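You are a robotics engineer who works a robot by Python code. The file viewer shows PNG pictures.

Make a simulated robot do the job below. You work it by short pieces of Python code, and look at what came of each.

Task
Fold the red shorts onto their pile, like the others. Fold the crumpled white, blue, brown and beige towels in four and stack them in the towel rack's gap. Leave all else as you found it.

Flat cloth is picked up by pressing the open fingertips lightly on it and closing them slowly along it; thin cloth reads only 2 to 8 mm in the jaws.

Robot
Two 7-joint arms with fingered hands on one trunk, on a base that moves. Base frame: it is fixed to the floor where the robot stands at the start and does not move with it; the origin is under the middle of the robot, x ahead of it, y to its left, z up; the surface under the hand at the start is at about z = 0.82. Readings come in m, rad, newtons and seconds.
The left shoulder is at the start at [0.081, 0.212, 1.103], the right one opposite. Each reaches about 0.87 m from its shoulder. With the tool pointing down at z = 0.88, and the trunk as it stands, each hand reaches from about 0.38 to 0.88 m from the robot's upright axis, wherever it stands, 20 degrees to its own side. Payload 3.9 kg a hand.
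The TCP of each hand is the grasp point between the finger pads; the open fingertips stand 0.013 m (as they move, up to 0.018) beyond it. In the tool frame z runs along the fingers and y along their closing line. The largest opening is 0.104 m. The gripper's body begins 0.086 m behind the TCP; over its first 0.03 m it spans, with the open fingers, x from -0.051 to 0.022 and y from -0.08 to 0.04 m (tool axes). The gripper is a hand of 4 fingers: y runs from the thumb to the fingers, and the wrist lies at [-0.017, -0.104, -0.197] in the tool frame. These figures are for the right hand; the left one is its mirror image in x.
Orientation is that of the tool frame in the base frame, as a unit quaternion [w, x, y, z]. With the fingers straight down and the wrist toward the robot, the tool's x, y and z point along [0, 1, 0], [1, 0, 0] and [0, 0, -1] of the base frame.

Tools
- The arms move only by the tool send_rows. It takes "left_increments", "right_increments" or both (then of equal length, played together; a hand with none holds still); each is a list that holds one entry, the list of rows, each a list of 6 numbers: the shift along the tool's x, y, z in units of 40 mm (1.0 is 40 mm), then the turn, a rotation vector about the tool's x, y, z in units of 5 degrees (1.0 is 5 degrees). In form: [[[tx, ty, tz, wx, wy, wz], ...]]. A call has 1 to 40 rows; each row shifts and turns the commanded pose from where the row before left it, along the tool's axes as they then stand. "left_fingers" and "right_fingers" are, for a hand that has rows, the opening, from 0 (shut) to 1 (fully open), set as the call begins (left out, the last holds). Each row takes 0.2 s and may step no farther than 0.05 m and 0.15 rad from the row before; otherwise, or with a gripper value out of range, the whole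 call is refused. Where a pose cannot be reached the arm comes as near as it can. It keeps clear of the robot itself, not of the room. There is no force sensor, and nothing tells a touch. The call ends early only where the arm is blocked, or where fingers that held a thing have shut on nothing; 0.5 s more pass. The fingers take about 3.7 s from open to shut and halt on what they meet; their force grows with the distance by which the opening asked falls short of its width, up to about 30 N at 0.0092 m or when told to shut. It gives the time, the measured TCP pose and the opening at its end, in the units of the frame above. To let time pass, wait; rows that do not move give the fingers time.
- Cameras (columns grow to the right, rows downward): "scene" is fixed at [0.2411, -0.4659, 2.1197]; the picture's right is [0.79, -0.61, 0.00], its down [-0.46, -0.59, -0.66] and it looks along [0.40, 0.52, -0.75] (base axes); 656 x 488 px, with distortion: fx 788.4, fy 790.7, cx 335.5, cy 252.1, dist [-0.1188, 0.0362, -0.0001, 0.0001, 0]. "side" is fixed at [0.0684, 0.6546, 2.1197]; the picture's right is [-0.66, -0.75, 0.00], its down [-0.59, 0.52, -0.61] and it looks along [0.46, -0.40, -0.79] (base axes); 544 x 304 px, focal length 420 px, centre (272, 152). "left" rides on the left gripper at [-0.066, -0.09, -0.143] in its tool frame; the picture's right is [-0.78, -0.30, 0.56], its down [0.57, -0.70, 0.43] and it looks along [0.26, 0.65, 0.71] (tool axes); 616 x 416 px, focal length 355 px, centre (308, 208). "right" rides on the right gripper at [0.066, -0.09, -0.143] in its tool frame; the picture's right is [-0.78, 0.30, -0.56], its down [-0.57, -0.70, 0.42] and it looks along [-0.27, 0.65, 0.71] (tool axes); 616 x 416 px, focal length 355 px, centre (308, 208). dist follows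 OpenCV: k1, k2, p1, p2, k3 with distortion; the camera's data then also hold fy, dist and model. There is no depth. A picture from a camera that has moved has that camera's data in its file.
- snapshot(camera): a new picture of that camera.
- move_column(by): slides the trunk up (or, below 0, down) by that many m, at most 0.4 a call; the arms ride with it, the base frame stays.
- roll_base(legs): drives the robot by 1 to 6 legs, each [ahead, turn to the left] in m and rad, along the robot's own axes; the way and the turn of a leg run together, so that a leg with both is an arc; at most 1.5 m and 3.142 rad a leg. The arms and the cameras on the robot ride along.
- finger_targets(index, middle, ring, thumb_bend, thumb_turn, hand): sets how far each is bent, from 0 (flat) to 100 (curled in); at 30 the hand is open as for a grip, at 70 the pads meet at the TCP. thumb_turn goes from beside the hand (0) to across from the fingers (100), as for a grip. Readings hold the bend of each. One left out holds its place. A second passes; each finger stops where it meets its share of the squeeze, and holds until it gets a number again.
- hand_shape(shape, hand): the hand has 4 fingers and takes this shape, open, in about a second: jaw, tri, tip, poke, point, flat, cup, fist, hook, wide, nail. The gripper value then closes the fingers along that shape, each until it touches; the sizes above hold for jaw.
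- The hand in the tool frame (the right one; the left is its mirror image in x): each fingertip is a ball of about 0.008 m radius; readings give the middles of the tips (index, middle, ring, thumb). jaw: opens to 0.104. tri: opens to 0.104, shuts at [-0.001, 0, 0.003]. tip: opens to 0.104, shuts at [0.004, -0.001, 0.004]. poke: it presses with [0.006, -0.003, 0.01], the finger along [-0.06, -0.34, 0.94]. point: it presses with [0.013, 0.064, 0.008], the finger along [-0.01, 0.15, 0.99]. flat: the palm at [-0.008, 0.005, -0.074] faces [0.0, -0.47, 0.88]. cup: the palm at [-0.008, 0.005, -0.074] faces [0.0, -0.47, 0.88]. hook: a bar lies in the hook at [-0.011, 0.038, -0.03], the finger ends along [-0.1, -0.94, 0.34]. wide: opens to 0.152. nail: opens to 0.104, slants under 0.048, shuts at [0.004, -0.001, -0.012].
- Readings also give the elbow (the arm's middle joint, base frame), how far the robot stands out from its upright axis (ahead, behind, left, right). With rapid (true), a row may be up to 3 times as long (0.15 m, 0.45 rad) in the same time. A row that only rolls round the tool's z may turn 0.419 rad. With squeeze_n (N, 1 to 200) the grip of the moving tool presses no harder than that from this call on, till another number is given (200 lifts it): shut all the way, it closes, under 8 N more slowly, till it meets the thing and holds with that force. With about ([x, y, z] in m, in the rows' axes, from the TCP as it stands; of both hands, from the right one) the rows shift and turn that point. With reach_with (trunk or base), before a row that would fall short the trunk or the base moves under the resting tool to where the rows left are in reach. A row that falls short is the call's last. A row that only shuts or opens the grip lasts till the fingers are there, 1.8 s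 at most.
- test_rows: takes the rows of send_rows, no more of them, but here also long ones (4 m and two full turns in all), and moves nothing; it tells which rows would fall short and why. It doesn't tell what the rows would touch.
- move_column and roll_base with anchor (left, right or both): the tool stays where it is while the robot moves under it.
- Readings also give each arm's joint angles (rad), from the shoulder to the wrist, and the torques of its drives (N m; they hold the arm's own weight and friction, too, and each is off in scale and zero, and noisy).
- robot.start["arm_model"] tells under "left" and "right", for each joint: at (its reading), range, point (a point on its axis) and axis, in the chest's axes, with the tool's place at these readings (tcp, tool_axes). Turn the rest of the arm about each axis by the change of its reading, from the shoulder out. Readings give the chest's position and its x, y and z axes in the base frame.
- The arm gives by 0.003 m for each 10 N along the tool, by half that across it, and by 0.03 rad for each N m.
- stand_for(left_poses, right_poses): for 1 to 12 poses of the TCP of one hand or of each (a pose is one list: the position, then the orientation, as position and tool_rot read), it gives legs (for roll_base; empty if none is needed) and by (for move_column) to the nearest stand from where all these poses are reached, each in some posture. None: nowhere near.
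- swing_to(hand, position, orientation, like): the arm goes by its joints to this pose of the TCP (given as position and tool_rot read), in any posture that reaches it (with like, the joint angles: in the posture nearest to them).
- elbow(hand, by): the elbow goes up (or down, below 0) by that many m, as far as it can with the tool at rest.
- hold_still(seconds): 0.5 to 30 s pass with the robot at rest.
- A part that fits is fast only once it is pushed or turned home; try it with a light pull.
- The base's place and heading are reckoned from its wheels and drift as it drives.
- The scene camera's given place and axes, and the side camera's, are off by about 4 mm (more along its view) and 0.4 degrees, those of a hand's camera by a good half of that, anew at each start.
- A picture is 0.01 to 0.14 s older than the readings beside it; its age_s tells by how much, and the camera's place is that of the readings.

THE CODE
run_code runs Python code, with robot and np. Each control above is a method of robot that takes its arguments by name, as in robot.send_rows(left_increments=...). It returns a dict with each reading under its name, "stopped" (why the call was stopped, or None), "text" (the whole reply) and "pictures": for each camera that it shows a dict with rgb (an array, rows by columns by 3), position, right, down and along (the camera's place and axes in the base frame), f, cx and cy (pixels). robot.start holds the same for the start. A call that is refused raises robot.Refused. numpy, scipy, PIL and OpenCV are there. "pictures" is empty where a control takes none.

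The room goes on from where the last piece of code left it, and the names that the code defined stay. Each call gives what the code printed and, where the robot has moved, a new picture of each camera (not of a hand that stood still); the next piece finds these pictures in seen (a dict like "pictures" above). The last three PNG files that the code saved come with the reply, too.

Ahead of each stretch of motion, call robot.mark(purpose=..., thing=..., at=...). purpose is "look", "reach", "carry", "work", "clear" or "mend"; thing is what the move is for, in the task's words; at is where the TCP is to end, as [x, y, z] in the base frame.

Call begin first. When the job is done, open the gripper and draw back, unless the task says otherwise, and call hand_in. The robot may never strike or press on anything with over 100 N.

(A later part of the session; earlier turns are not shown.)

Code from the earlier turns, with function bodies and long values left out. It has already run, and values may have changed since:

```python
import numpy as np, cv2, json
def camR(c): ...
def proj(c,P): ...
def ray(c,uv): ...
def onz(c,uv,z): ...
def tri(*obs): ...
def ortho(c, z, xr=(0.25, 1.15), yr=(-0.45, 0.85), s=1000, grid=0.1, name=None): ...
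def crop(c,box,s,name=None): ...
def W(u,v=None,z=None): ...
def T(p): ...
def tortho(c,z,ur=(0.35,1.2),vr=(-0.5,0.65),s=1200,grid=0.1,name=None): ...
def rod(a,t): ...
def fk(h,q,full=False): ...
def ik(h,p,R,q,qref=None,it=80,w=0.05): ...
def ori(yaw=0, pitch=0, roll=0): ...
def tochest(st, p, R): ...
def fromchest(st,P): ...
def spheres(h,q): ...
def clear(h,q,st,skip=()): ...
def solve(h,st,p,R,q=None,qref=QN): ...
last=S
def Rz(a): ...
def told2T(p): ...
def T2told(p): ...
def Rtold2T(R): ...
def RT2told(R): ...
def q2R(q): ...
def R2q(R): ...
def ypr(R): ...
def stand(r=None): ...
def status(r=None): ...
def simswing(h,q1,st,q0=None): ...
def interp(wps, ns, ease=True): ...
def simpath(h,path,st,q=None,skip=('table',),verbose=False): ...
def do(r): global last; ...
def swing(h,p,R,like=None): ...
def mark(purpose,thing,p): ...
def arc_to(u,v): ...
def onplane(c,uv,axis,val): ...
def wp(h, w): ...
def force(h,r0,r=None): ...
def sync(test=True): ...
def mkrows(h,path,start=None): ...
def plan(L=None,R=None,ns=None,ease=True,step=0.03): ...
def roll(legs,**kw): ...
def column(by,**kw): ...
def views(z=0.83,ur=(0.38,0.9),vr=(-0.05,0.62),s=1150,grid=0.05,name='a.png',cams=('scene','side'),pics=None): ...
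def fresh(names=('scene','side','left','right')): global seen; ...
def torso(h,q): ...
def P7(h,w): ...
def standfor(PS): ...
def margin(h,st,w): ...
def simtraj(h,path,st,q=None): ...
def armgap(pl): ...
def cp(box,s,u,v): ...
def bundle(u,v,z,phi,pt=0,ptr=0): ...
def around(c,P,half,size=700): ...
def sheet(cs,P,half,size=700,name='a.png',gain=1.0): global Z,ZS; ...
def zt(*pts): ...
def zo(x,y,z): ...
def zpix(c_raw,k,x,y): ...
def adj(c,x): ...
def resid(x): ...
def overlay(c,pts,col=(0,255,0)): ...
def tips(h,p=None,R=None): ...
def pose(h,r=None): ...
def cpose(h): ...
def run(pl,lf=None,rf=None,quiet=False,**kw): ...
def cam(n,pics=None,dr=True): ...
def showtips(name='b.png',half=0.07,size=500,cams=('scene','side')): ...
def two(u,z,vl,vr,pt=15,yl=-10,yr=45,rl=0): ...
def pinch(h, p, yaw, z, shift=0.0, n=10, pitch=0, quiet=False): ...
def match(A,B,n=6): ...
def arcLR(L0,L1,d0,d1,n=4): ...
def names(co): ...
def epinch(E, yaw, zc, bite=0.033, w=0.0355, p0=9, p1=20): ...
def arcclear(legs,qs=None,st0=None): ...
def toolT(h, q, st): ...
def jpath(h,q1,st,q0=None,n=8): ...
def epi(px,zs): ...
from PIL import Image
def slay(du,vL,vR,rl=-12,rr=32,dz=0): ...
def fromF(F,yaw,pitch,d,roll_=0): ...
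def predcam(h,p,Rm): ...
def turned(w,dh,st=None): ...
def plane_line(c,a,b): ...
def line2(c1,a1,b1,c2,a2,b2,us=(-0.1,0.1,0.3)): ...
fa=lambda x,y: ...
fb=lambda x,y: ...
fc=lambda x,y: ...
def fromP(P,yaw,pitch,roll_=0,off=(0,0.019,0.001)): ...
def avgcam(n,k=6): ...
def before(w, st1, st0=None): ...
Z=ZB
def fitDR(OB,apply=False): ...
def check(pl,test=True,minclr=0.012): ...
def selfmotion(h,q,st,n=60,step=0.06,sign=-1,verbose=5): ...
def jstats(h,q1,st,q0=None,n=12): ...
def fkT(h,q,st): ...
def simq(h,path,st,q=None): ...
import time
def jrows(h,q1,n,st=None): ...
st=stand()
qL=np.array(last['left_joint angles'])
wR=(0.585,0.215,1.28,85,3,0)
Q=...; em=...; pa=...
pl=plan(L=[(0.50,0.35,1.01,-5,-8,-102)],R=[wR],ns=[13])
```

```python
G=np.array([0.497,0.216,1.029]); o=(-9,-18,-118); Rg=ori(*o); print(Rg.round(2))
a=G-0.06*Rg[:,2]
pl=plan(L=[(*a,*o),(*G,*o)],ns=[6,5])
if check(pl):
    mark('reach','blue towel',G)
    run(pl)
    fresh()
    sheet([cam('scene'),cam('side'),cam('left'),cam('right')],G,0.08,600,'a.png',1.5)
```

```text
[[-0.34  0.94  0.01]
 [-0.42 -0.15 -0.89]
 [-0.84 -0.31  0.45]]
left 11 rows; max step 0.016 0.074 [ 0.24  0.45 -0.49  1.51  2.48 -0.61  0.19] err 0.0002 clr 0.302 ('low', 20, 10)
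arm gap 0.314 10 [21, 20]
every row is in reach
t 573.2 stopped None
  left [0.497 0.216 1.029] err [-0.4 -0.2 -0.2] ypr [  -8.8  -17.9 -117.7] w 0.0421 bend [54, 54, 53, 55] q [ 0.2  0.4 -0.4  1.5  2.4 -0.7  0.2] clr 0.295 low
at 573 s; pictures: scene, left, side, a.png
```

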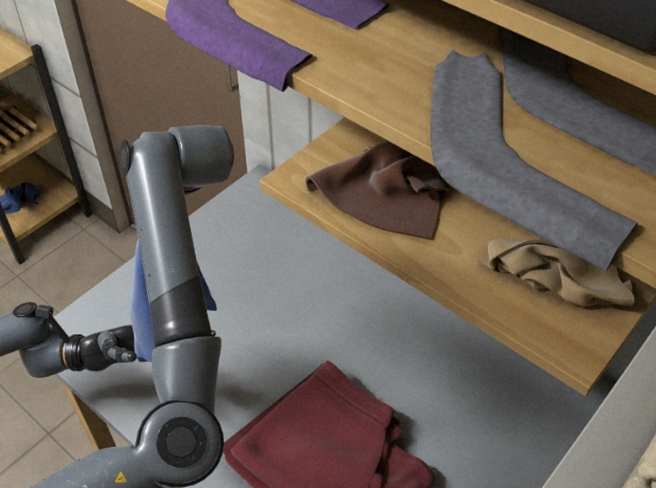

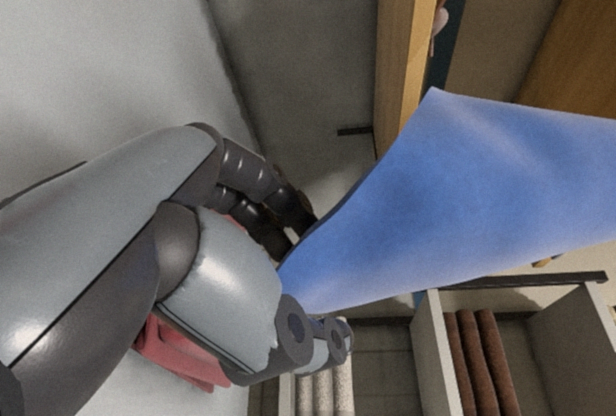

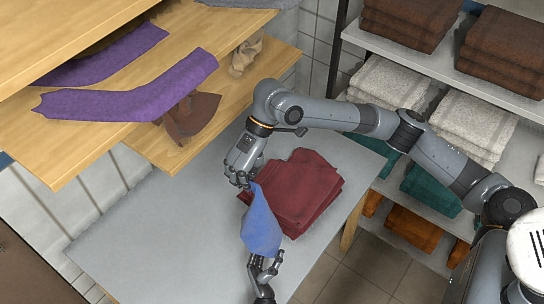

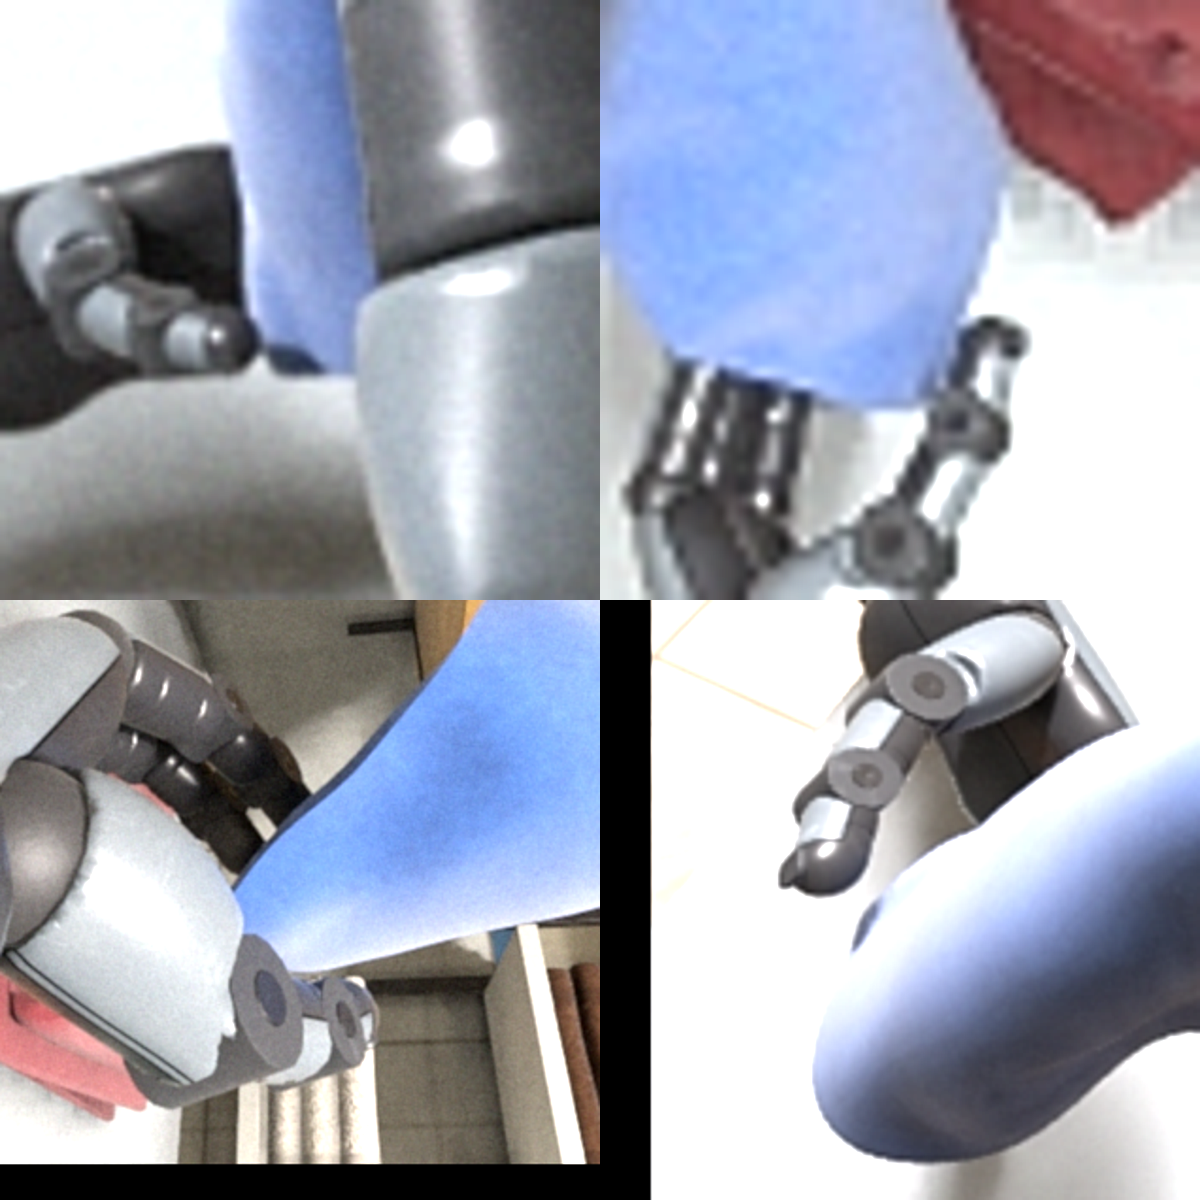

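```python
P,Rr=pose('left')
th=zt((222,340),(992,345),(828,862)); print(th,tips('left')[3], zt((222,340),(992,345)))
C=zt((280,370),(925,405)); print(C)
print('corner in tool',(C[0]-P)@Rr,(np.array([0.484,0.219,0.999])-P)@Rr,'thumb',(th[0]-P)@Rr, last['left_fingertips'][3])
```

```text
(array([0.474, 0.216, 1.039]), array([0.003, 0.002, 0.004])) [0.468 0.218 1.04 ] (array([0.472, 0.216, 1.041]), array([0.001, 0.001]))
(array([0.488, 0.224, 0.999]), array([0., 0.]))
corner in tool [ 0.025 -0.    -0.021] [ 0.028 -0.003 -0.016] thumb [-0.001 -0.024  0.004] [-0.0005, -0.0302, 0.0027]
at 573 s; pictures: none, as the robot has not moved
```

```python
G2=G+Rg@np.array([0.001,-0.004,-0.001])
mark('work','blue towel',G2)
run(plan(L=[(*G2,*o)],ns=[8]),lf=0.0)
fresh()
sheet([cam('scene'),cam('side'),cam('left'),cam('right')],G,0.08,600,'a.png',1.5)
```

```text
t 577.4 stopped None
  left [0.493 0.217 1.028] err [-0.3  0.2 -0.5] ypr [  -8.9  -18.1 -117.8] w 0.0 bend [68, 70, 72, 70] q [ 0.2  0.4 -0.4  1.5  2.4 -0.6  0.2] clr 0.299 low
at 578 s; pictures: scene, left, side, a.png
```

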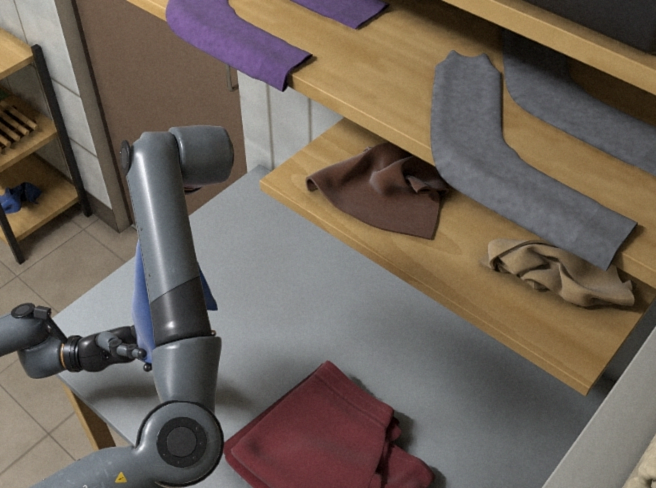

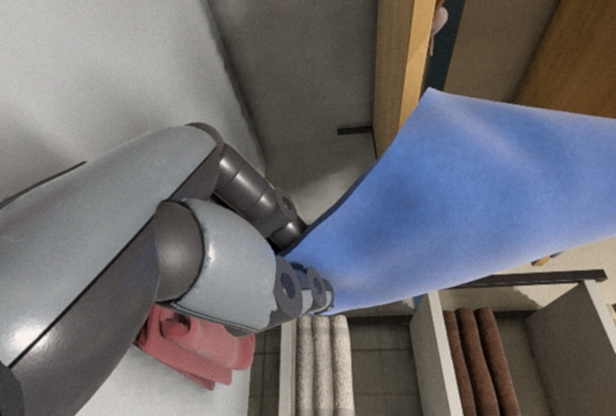

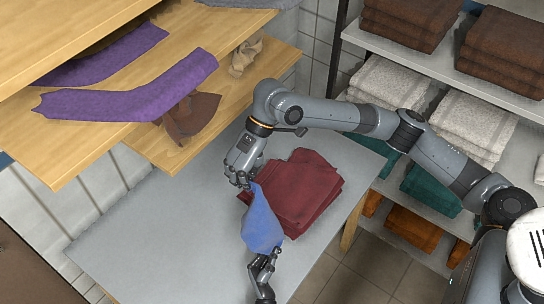

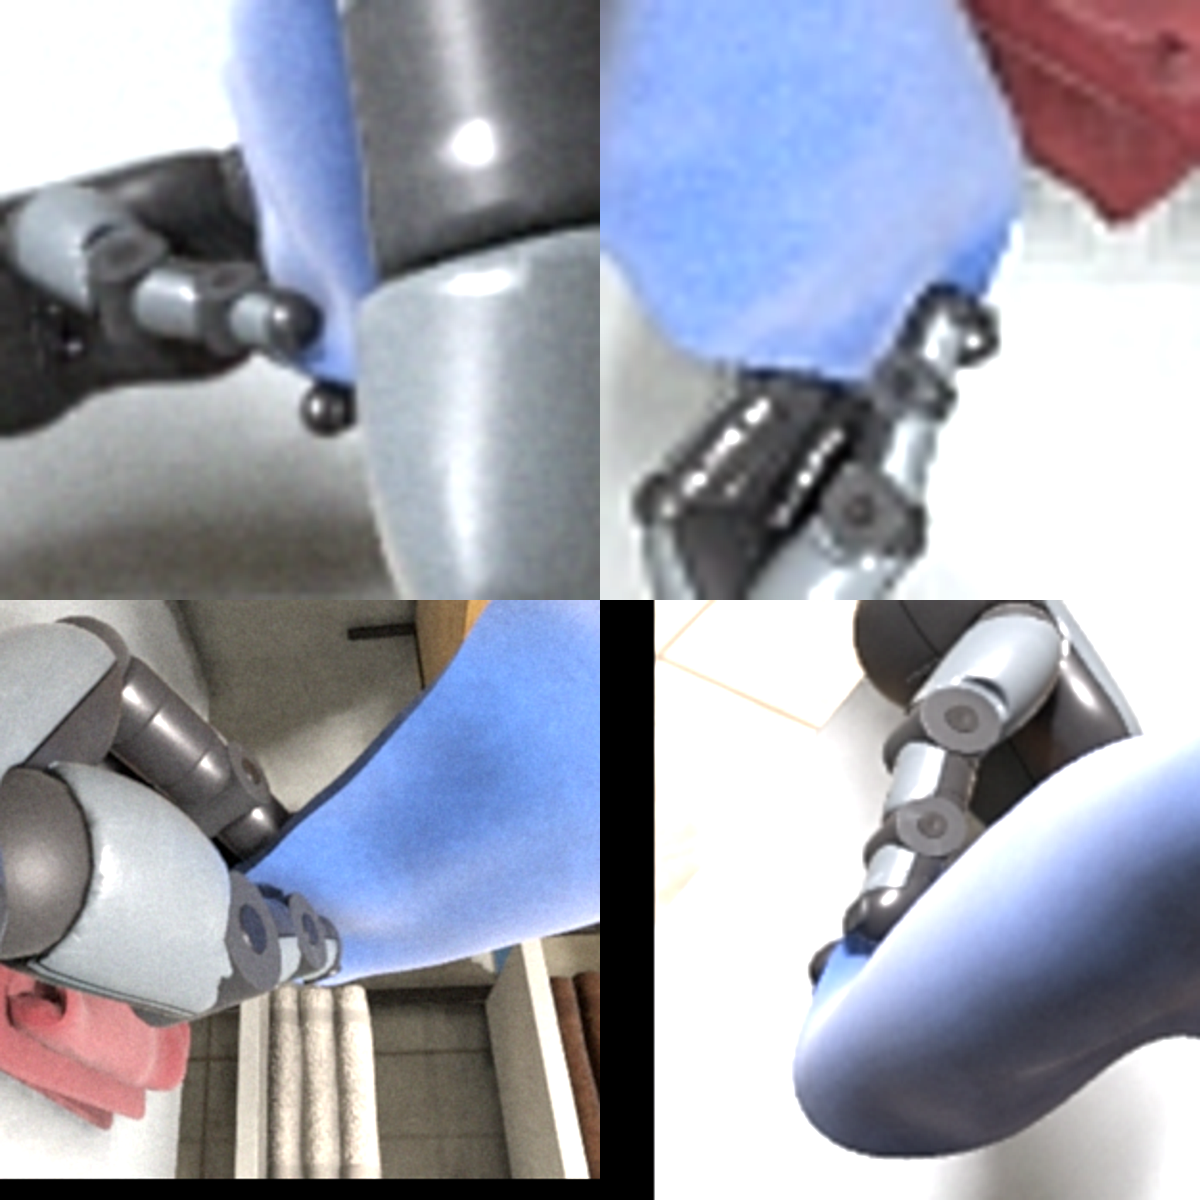

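```python
L_=[(0.52,0.32,1.07,-10,-10,-82),(0.555,0.385,1.15,-15,-2,-42),(0.575,0.385,1.225,-22,2,-2)]
R_=[(0.595,0.17,1.24,66,3,8),(0.60,0.145,1.17,46,3,24),(0.595,0.175,1.10,28,3,45)]
pl=plan(L=L_,R=R_,ns=[7,6,7])
d=[np.linalg.norm(a[0]-b[0]) for a,b in zip(pl['left'],pl['right'])];print(np.round(d,3))
if check(pl):
    mark('work','blue towel',L_[-1][:3])
    run(pl)
    fresh()
    sheet([cam('scene'),cam('side'),cam('left'),cam('right')],np.array([0.59,0.29,1.1]),0.2,600,'a.png',1.4)
```

```text
[0.261 0.254 0.248 0.244 0.241 0.24  0.239 0.237 0.237 0.239 0.242 0.245 0.245 0.242 0.239 0.238 0.238 0.24  0.243 0.245]
left 20 rows; max step 0.021 0.127 [ 1.17  1.13 -0.86  1.86  1.31 -1.17  0.52] err 0.0 clr 0.161 ('sock', 18, 19)
right 20 rows; max step 0.014 0.082 [ 0.81  0.91 -0.72  1.61  1.72 -0.81  0.36] err 0.0002 clr 0.068 ('sock', 15, 0)
arm gap 0.214 16 [20, 20]
every row is in reach
t 582.4 stopped None
  left [0.575 0.385 1.225] err [-0.4 -0.3  0.3] ypr [-21.9   2.1  -1.9] w 0.0 bend [69, 71, 72, 70] q [ 1.2  1.1 -0.8  1.8  1.3 -1.2  0.5] clr 0.156 sock
  right [0.595 0.175 1.099] err [-0.5 -0.2 -0.7] ypr [28.   3.1 45.1] w 0.0 bend [70, 70, 71, 69] q [ 0.8  0.9 -0.7  1.6  1.7 -0.8  0.4] clr 0.143 low
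at 583 s; pictures: scene, right, left, side, a.png
```

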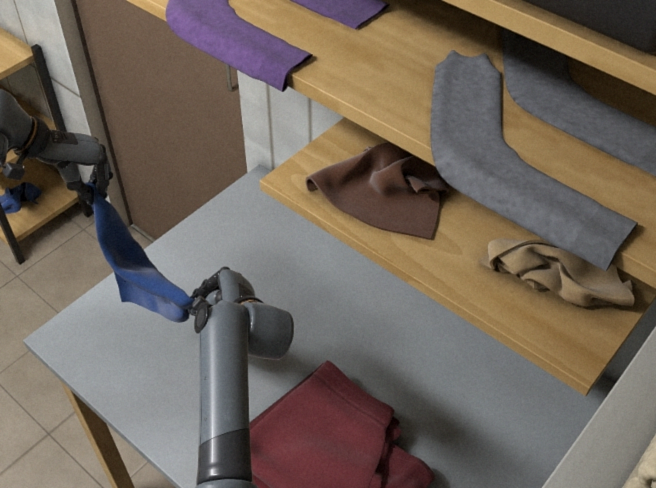

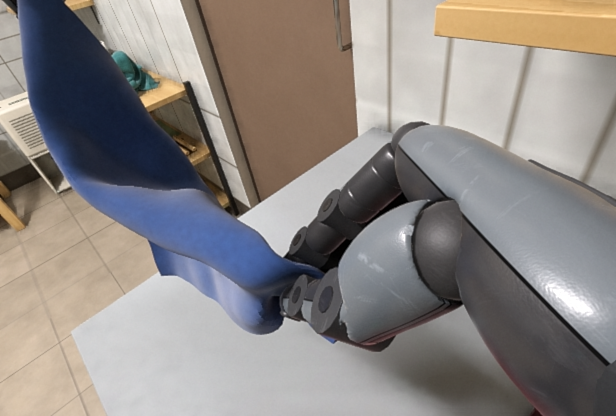

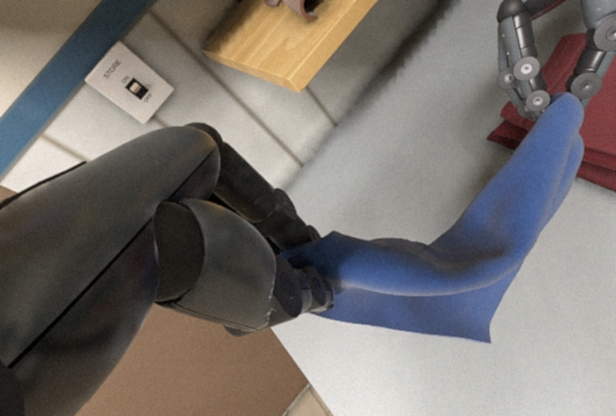

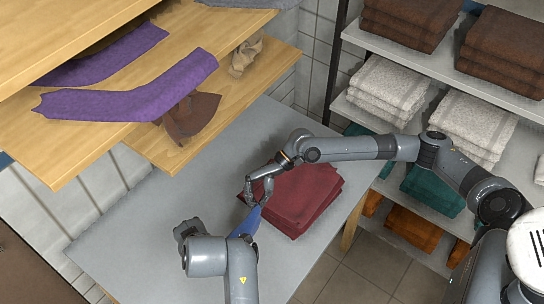

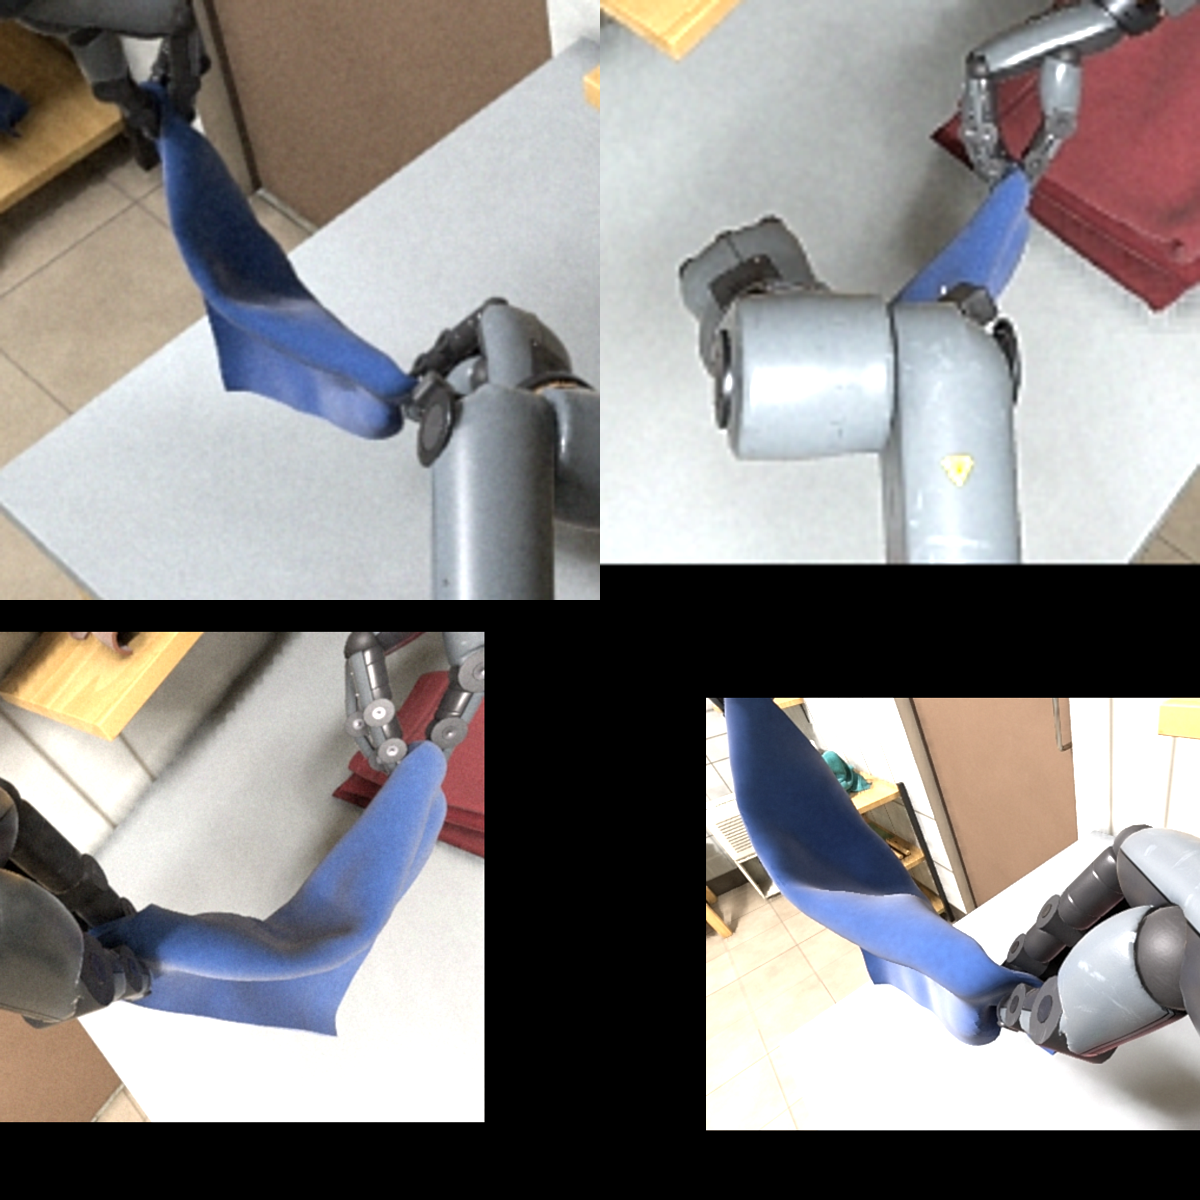

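```python
L_=[(0.577,0.375,1.226,-26,2,8),(0.58,0.335,1.225,-42,3,28)]
R_=[(0.595,0.185,1.085,26,3,50),(0.56,0.09,1.07,25,5,58)]
pl=plan(L=L_,R=R_,ns=[4,9])
if check(pl):
    mark('reach','blue towel',R_[-1][:3])
    run(pl,rf=0.42)
    time.sleep(2.5)
    fresh()
    sheet([cam('scene'),cam('side'),cam('left'),cam('right')],np.array([0.59,0.32,1.06]),0.2,700,'a.png',1.6)
```

```text
left 13 rows; max step 0.006 0.060 [ 1.25  1.03 -1.03  1.99  0.91 -1.18  0.32] err 0.0002 clr 0.161 ('sock', 18, 0)
right 13 rows; max step 0.016 0.027 [ 0.49  0.99 -0.46  1.61  2.06 -0.85  0.05] err 0.0001 clr 0.142 ('low', 19, 0)
arm gap 0.211 4 [20, 20]
every row is in reach
t 585.6 stopped None
  left [0.58  0.335 1.225] err [-0.3 -0.4  0.1] ypr [-42.    2.9  27.8] w 0.0 bend [69, 71, 72, 70] q [ 1.3  1.  -1.   2.   0.9 -1.2  0.3] clr 0.172 sock
  right [0.56  0.089 1.069] err [-0.3 -0.8 -1.2] ypr [24.8  5.  57.8] w 0.0441 bend [53, 53, 53, 53] q [ 0.5  1.  -0.5  1.6  2.1 -0.8  0.1] clr 0.183 low
at 589 s; pictures: scene, right, left, side, a.png
```

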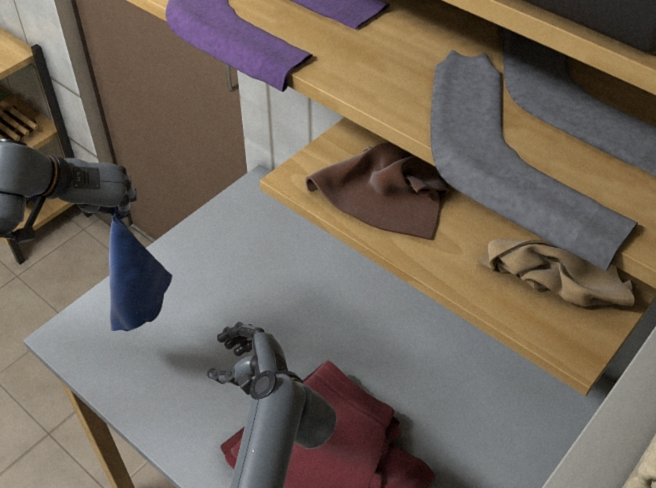

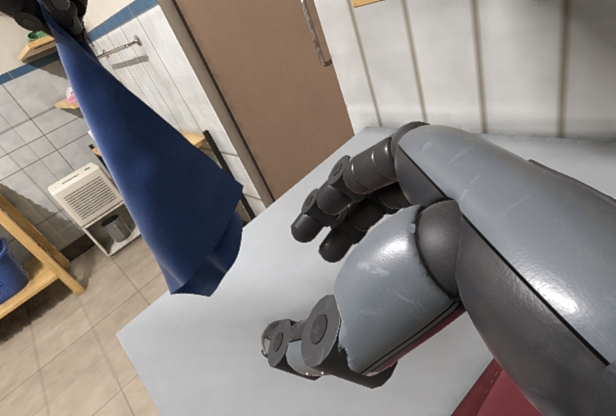

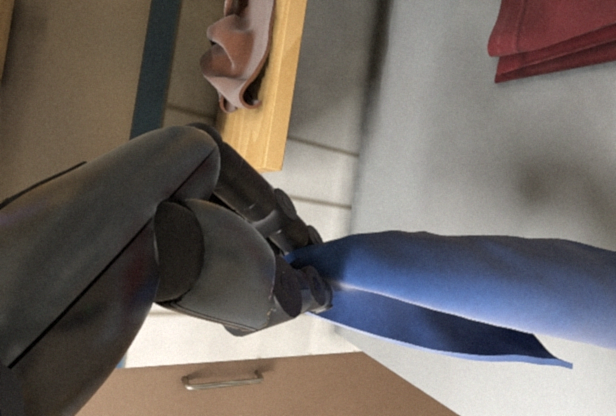

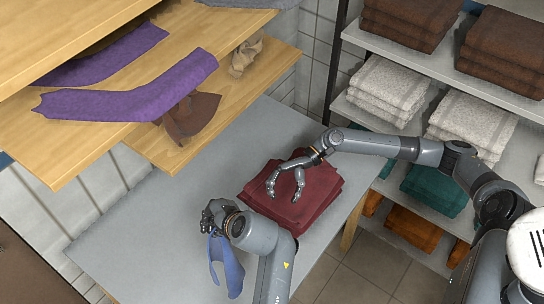

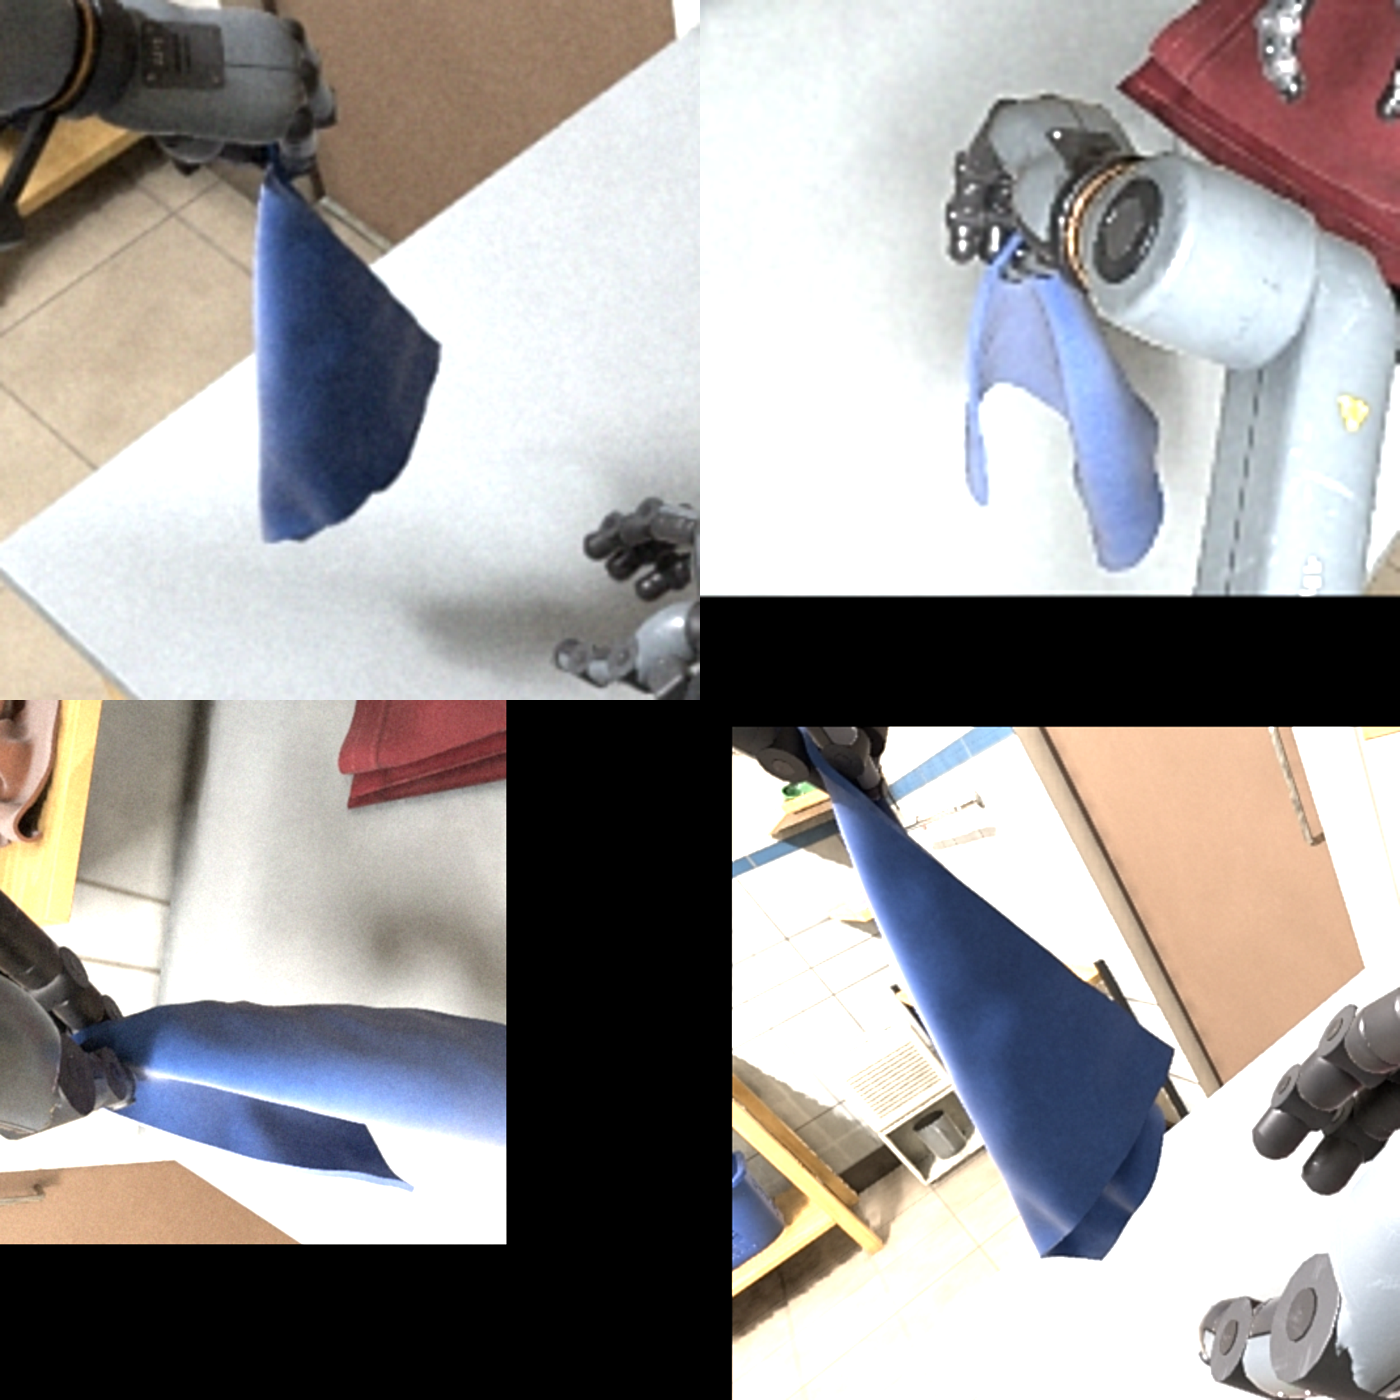

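```python
print('R2',zt((440,345),(1173,1050)))
print('up edge'); match([(1173,1050),(1100,998),(1000,918),(910,842)],[(440,345),(400,302),(350,250),(295,190)],3)
print('low edge'); match([(1173,1050),(1155,1100),(1110,1180),(1042,1256)],[(440,345),(432,390),(405,465),(370,495),(320,532),(264,541)],3)
print('L1',zt((982,502),(412,1188)))
```

```text
R2 (array([0.653, 0.321, 1.013]), array([0.004, 0.004]))
up edge
[1173. 1050.] [440. 345.] (array([0.653, 0.321, 1.013]), array([0.004, 0.004]))
[1136. 1024.] [440. 345.] (array([0.63 , 0.289, 1.056]), array([0.001, 0.001]))
[1100.  998.] [423. 327.] (array([0.62 , 0.288, 1.081]), array([0., 0.]))
[1100.  998.] [423. 327.] (array([0.62 , 0.288, 1.081]), array([0., 0.]))
[1050.  958.] [388. 289.] (array([0.612, 0.304, 1.108]), array([0., 0.]))
[1000.  918.] [354. 254.] (array([0.605, 0.316, 1.135]), array([0., 0.]))
[1000.  918.] [354. 254.] (array([0.605, 0.316, 1.135]), array([0., 0.]))
[955. 880.] [327. 225.] (array([0.598, 0.324, 1.158]), array([0., 0.]))
[910. 842.] [304. 200.] (array([0.591, 0.329, 1.181]), array([0., 0.]))
low edge
[1173. 1050.] [440. 345.] (array([0.653, 0.321, 1.013]), array([0.004, 0.004]))
[1164. 1075.] [437. 360.] (array([0.644, 0.323, 1.002]), array([0., 0.]))
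[1155. 1100.] [431. 393.] (array([0.625, 0.308, 1.   ]), array([0., 0.]))
[1155. 1100.] [431. 393.] (array([0.625, 0.308, 1.   ]), array([0., 0.]))
[1132. 1140.] [413. 443.] (array([0.594, 0.288, 1.   ]), array([0., 0.]))
[1110. 1180.] [386. 481.] (array([0.569, 0.286, 0.989]), array([0., 0.]))
[1110. 1180.] [386. 481.] (array([0.569, 0.286, 0.989]), array([0., 0.]))
[1076. 1218.] [347. 512.] (array([0.543, 0.293, 0.98 ]), array([0., 0.]))
[1042. 1256.] [292. 536.] (array([0.517, 0.32 , 0.957]), array([0., 0.]))
L1 (array([0.583, 0.397, 1.003]), array([0.004, 0.004]))
at 589 s; pictures: none, as the robot has not moved
```

```python
cand=[zo(440,345,z) for z in (0.99,1.01,1.03,1.05)]; print(cand)
tp=list(tips('right'))+list(tips('left'))
Image.fromarray(np.vstack([np.hstack([np.clip(overlay(overlay(Z[i],np.array(cand),(255,0,0)),np.array(tp))['rgb']*1.3,0,255).astype(np.uint8) for i in r]) for r in ((0,1),(2,3))])).save('a.png')
```

```text
[array([0.659, 0.339, 0.99 ]), array([0.65 , 0.324, 1.01 ]), array([0.641, 0.309, 1.03 ]), array([0.631, 0.294, 1.05 ])]
at 589 s; pictures: a.png
```

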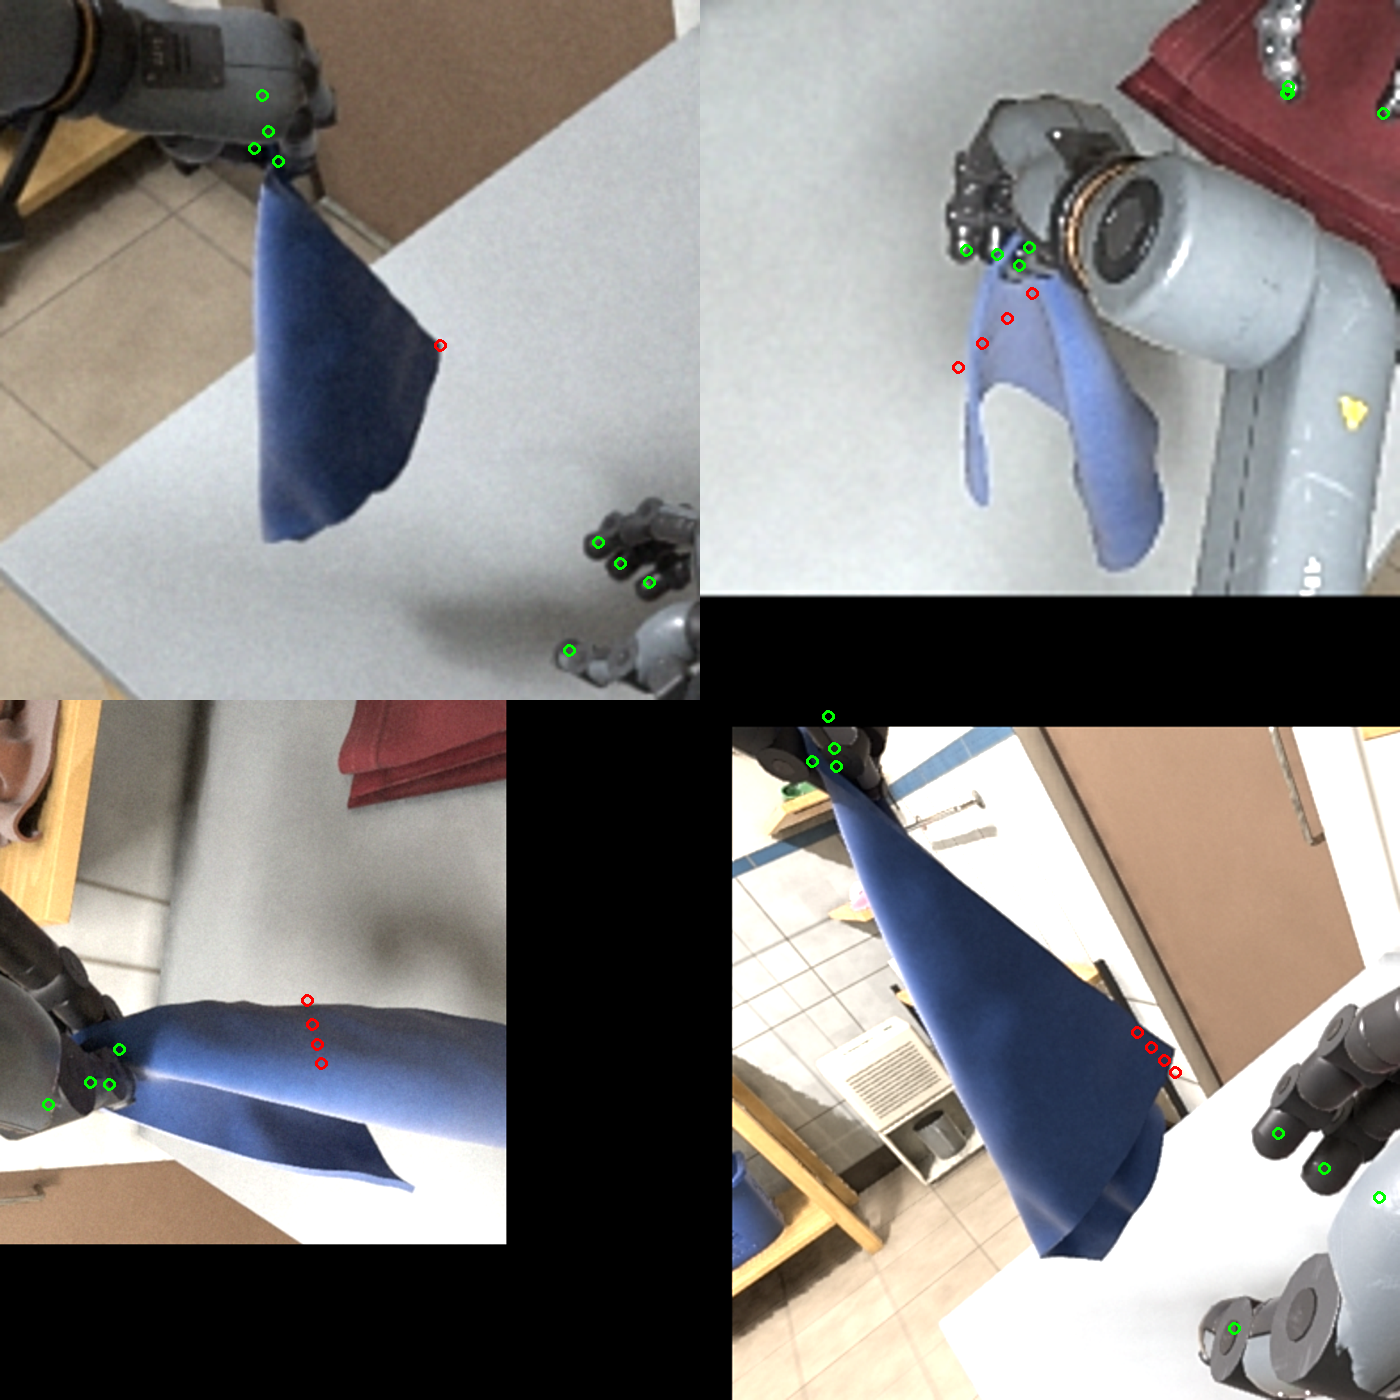

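```python
pl=plan(L=[(0.58,0.315,1.225,-130,3,28)],R=[(0.58,0.12,1.075,18,3,62)],ns=[17])
if check(pl):
    mark('reach','blue towel',(0.58,0.12,1.075))
    run(pl)
    time.sleep(2.5)
    fresh()
    sheet([cam('scene'),cam('side'),cam('left'),cam('right')],np.array([0.575,0.28,1.05]),0.15,700,'a.png',1.8)
```

```text
left 17 rows; max step 0.002 0.117 [ 1.32  0.78 -0.77  1.23  2.11 -1.56 -1.74] err 0.0 clr 0.088 ('sock', 15, 16)
right 17 rows; max step 0.003 0.011 [ 0.53  0.96 -0.53  1.63  1.99 -0.7   0.23] err 0.0001 clr 0.17 ('low', 19, 15)
arm gap 0.247 3 [20, 20]
every row is in reach
t 596.6 stopped None
  left [0.58  0.314 1.225] err [-0.5 -0.8 -0.3] ypr [-129.9    3.    27.8] w 0.0 bend [69, 71, 72, 70] q [ 1.3  0.8 -0.8  1.2  2.1 -1.6 -1.8] clr 0.081 sock
  right [0.579 0.119 1.074] err [-0.8 -1.  -1.4] ypr [18.   3.  61.8] w 0.0441 bend [53, 53, 53, 53] q [ 0.5  1.  -0.5  1.6  2.  -0.7  0.2] clr 0.171 low
at 600 s; pictures: scene, right, left, side, a.png
```

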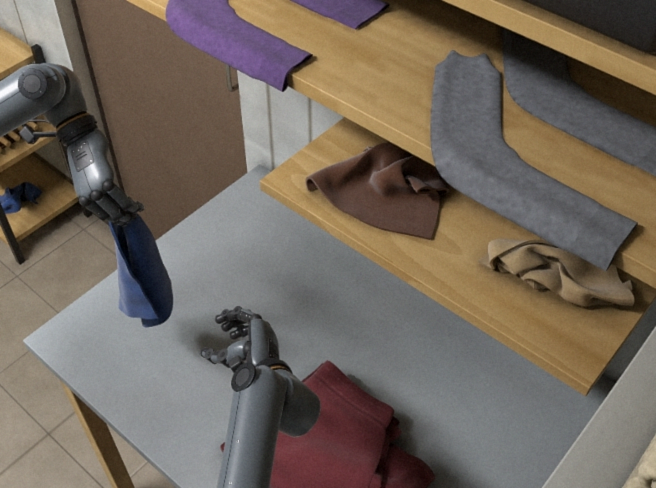

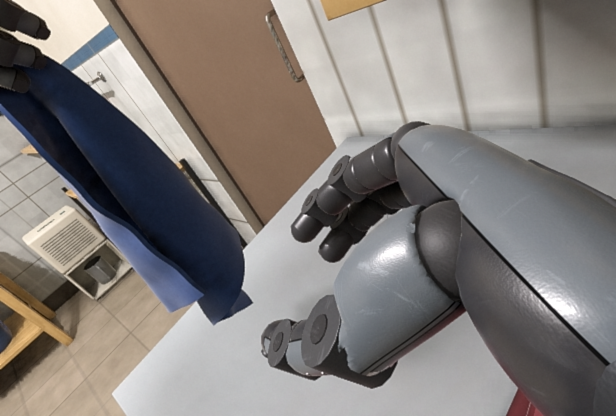

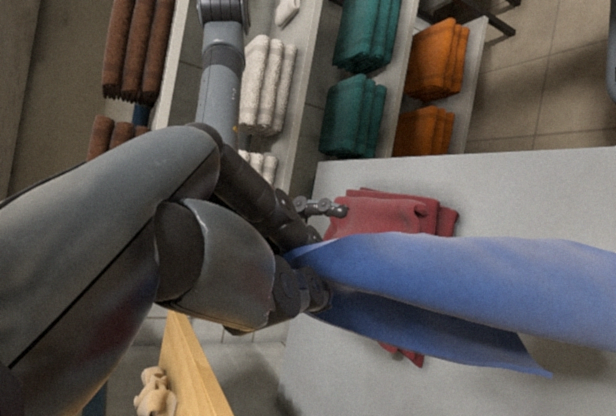

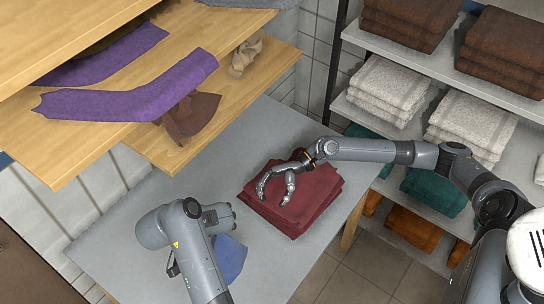

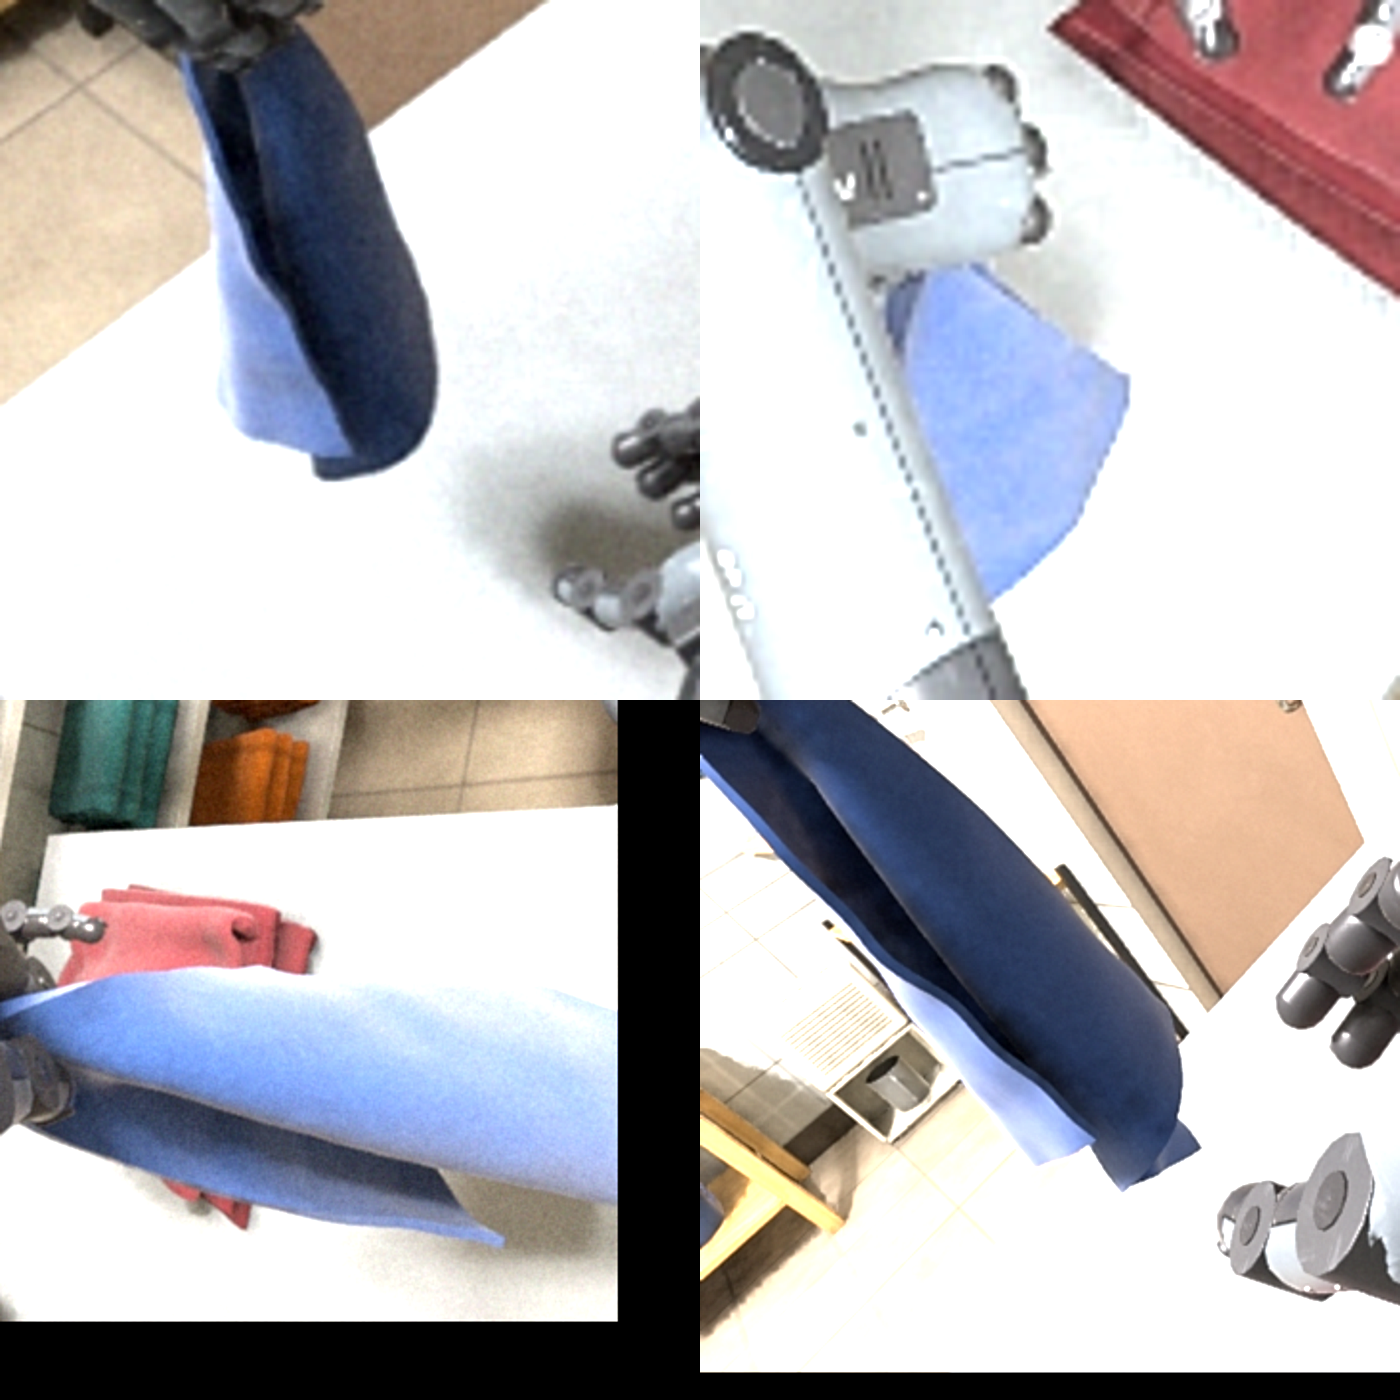

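```python
print('R2',zt((352,455),(1129,378),(1093,1143)),zt((352,455),(1129,378)))
print('up edge'); match([(352,455),(325,400),(290,315),(255,255)],[(1129,378),(1080,345),(1020,302),(975,265)],3)
print('low edge'); match([(352,455),(300,449),(240,432)],[(1129,378),(1127,405),(1105,460),(1078,522),(990,600)],3)
print('fold'); match([(437,370),(420,440),(380,470),(320,478)],[(1182,1070),(1175,1135),(1150,1172),(1125,1190)],3)
```

```text
R2 (array([0.554, 0.26 , 1.018]), array([0.004, 0.002, 0.004])) (array([0.551, 0.26 , 1.021]), array([0.001, 0.001]))
up edge
[352. 455.] [1129.  378.] (array([0.551, 0.26 , 1.021]), array([0.001, 0.001]))
[338. 428.] [1125.  375.] (array([0.549, 0.265, 1.036]), array([0., 0.]))
[325. 400.] [1115.  368.] (array([0.55 , 0.27 , 1.051]), array([0., 0.]))
[325. 400.] [1115.  368.] (array([0.55 , 0.27 , 1.051]), array([0., 0.]))
[308. 358.] [1098.  357.] (array([0.552, 0.277, 1.072]), array([0., 0.]))
[290. 315.] [1082.  346.] (array([0.553, 0.284, 1.093]), array([0., 0.]))
[290. 315.] [1082.  346.] (array([0.553, 0.284, 1.093]), array([0., 0.]))
[272. 285.] [1075.  341.] (array([0.552, 0.29 , 1.11 ]), array([0., 0.]))
[255. 255.] [1065.  334.] (array([0.551, 0.295, 1.126]), array([0., 0.]))
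low edge
[352. 455.] [1128.  386.] (array([0.551, 0.262, 1.018]), array([0., 0.]))
[326. 452.] [1123.  414.] (array([0.545, 0.273, 1.016]), array([0., 0.]))
[300. 449.] [1107.  455.] (array([0.542, 0.289, 1.008]), array([0., 0.]))
[300. 449.] [1107.  455.] (array([0.542, 0.289, 1.008]), array([0., 0.]))
[270. 440.] [1089.  496.] (array([0.538, 0.306, 1.002]), array([0., 0.]))
[240. 432.] [1078.  522.] (array([0.533, 0.319, 1.004]), array([0.001, 0.001]))
fold
[437. 370.] [1182. 1070.] (array([0.62 , 0.293, 0.984]), array([0., 0.]))
[428. 405.] [1179. 1100.] (array([0.606, 0.284, 0.979]), array([0., 0.]))
[420. 440.] [1176. 1130.] (array([0.593, 0.275, 0.975]), array([0., 0.]))
[420. 440.] [1176. 1130.] (array([0.593, 0.275, 0.975]), array([0., 0.]))
[400. 455.] [1165. 1150.] (array([0.584, 0.28 , 0.968]), array([0., 0.]))
[380. 470.] [1152. 1169.] (array([0.574, 0.284, 0.963]), array([0., 0.]))
[380. 470.] [1152. 1169.] (array([0.574, 0.284, 0.963]), array([0., 0.]))
[350. 474.] [1136. 1182.] (array([0.567, 0.3  , 0.953]), array([0., 0.]))
[320. 478.] [1125. 1190.] (array([0.562, 0.318, 0.94 ]), array([0.001, 0.001]))
at 600 s; pictures: none, as the robot has not moved
```

```python
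G=np.array([0.546,0.287,1.035]); o=(9,-2,80); Rg=ori(*o); print(Rg.round(2))
a=G-0.06*Rg[:,2]
pl=plan(R=[(*a,*o),(*G,*o)],ns=[6,5])
if check(pl):
    mark('reach','blue towel',G)
    run(pl,rf=0.3)
    fresh()
    sheet([cam('scene'),cam('side'),cam('left'),cam('right')],G,0.07,600,'a.png',1.6)
```

```text
[[ 0.01  0.99 -0.16]
 [ 0.18  0.16  0.97]
 [ 0.98 -0.03 -0.17]]
right 11 rows; max step 0.023 0.083 [ 0.62  0.75 -0.94  1.69  1.78 -0.11  0.64] err 0.0001 clr 0.175 ('low', 20, 0)
arm gap 0.194 10 [20, 21]
every row is in reach
t 603.5 stopped None
  right [0.546 0.287 1.035] err [-0.2 -0.3  0. ] ypr [ 8.9 -1.9 80.1] w 0.0308 bend [58, 58, 58, 58] q [ 0.6  0.8 -0.9  1.7  1.8 -0.1  0.6] clr 0.222 low
at 604 s; pictures: scene, right, side, a.png
```

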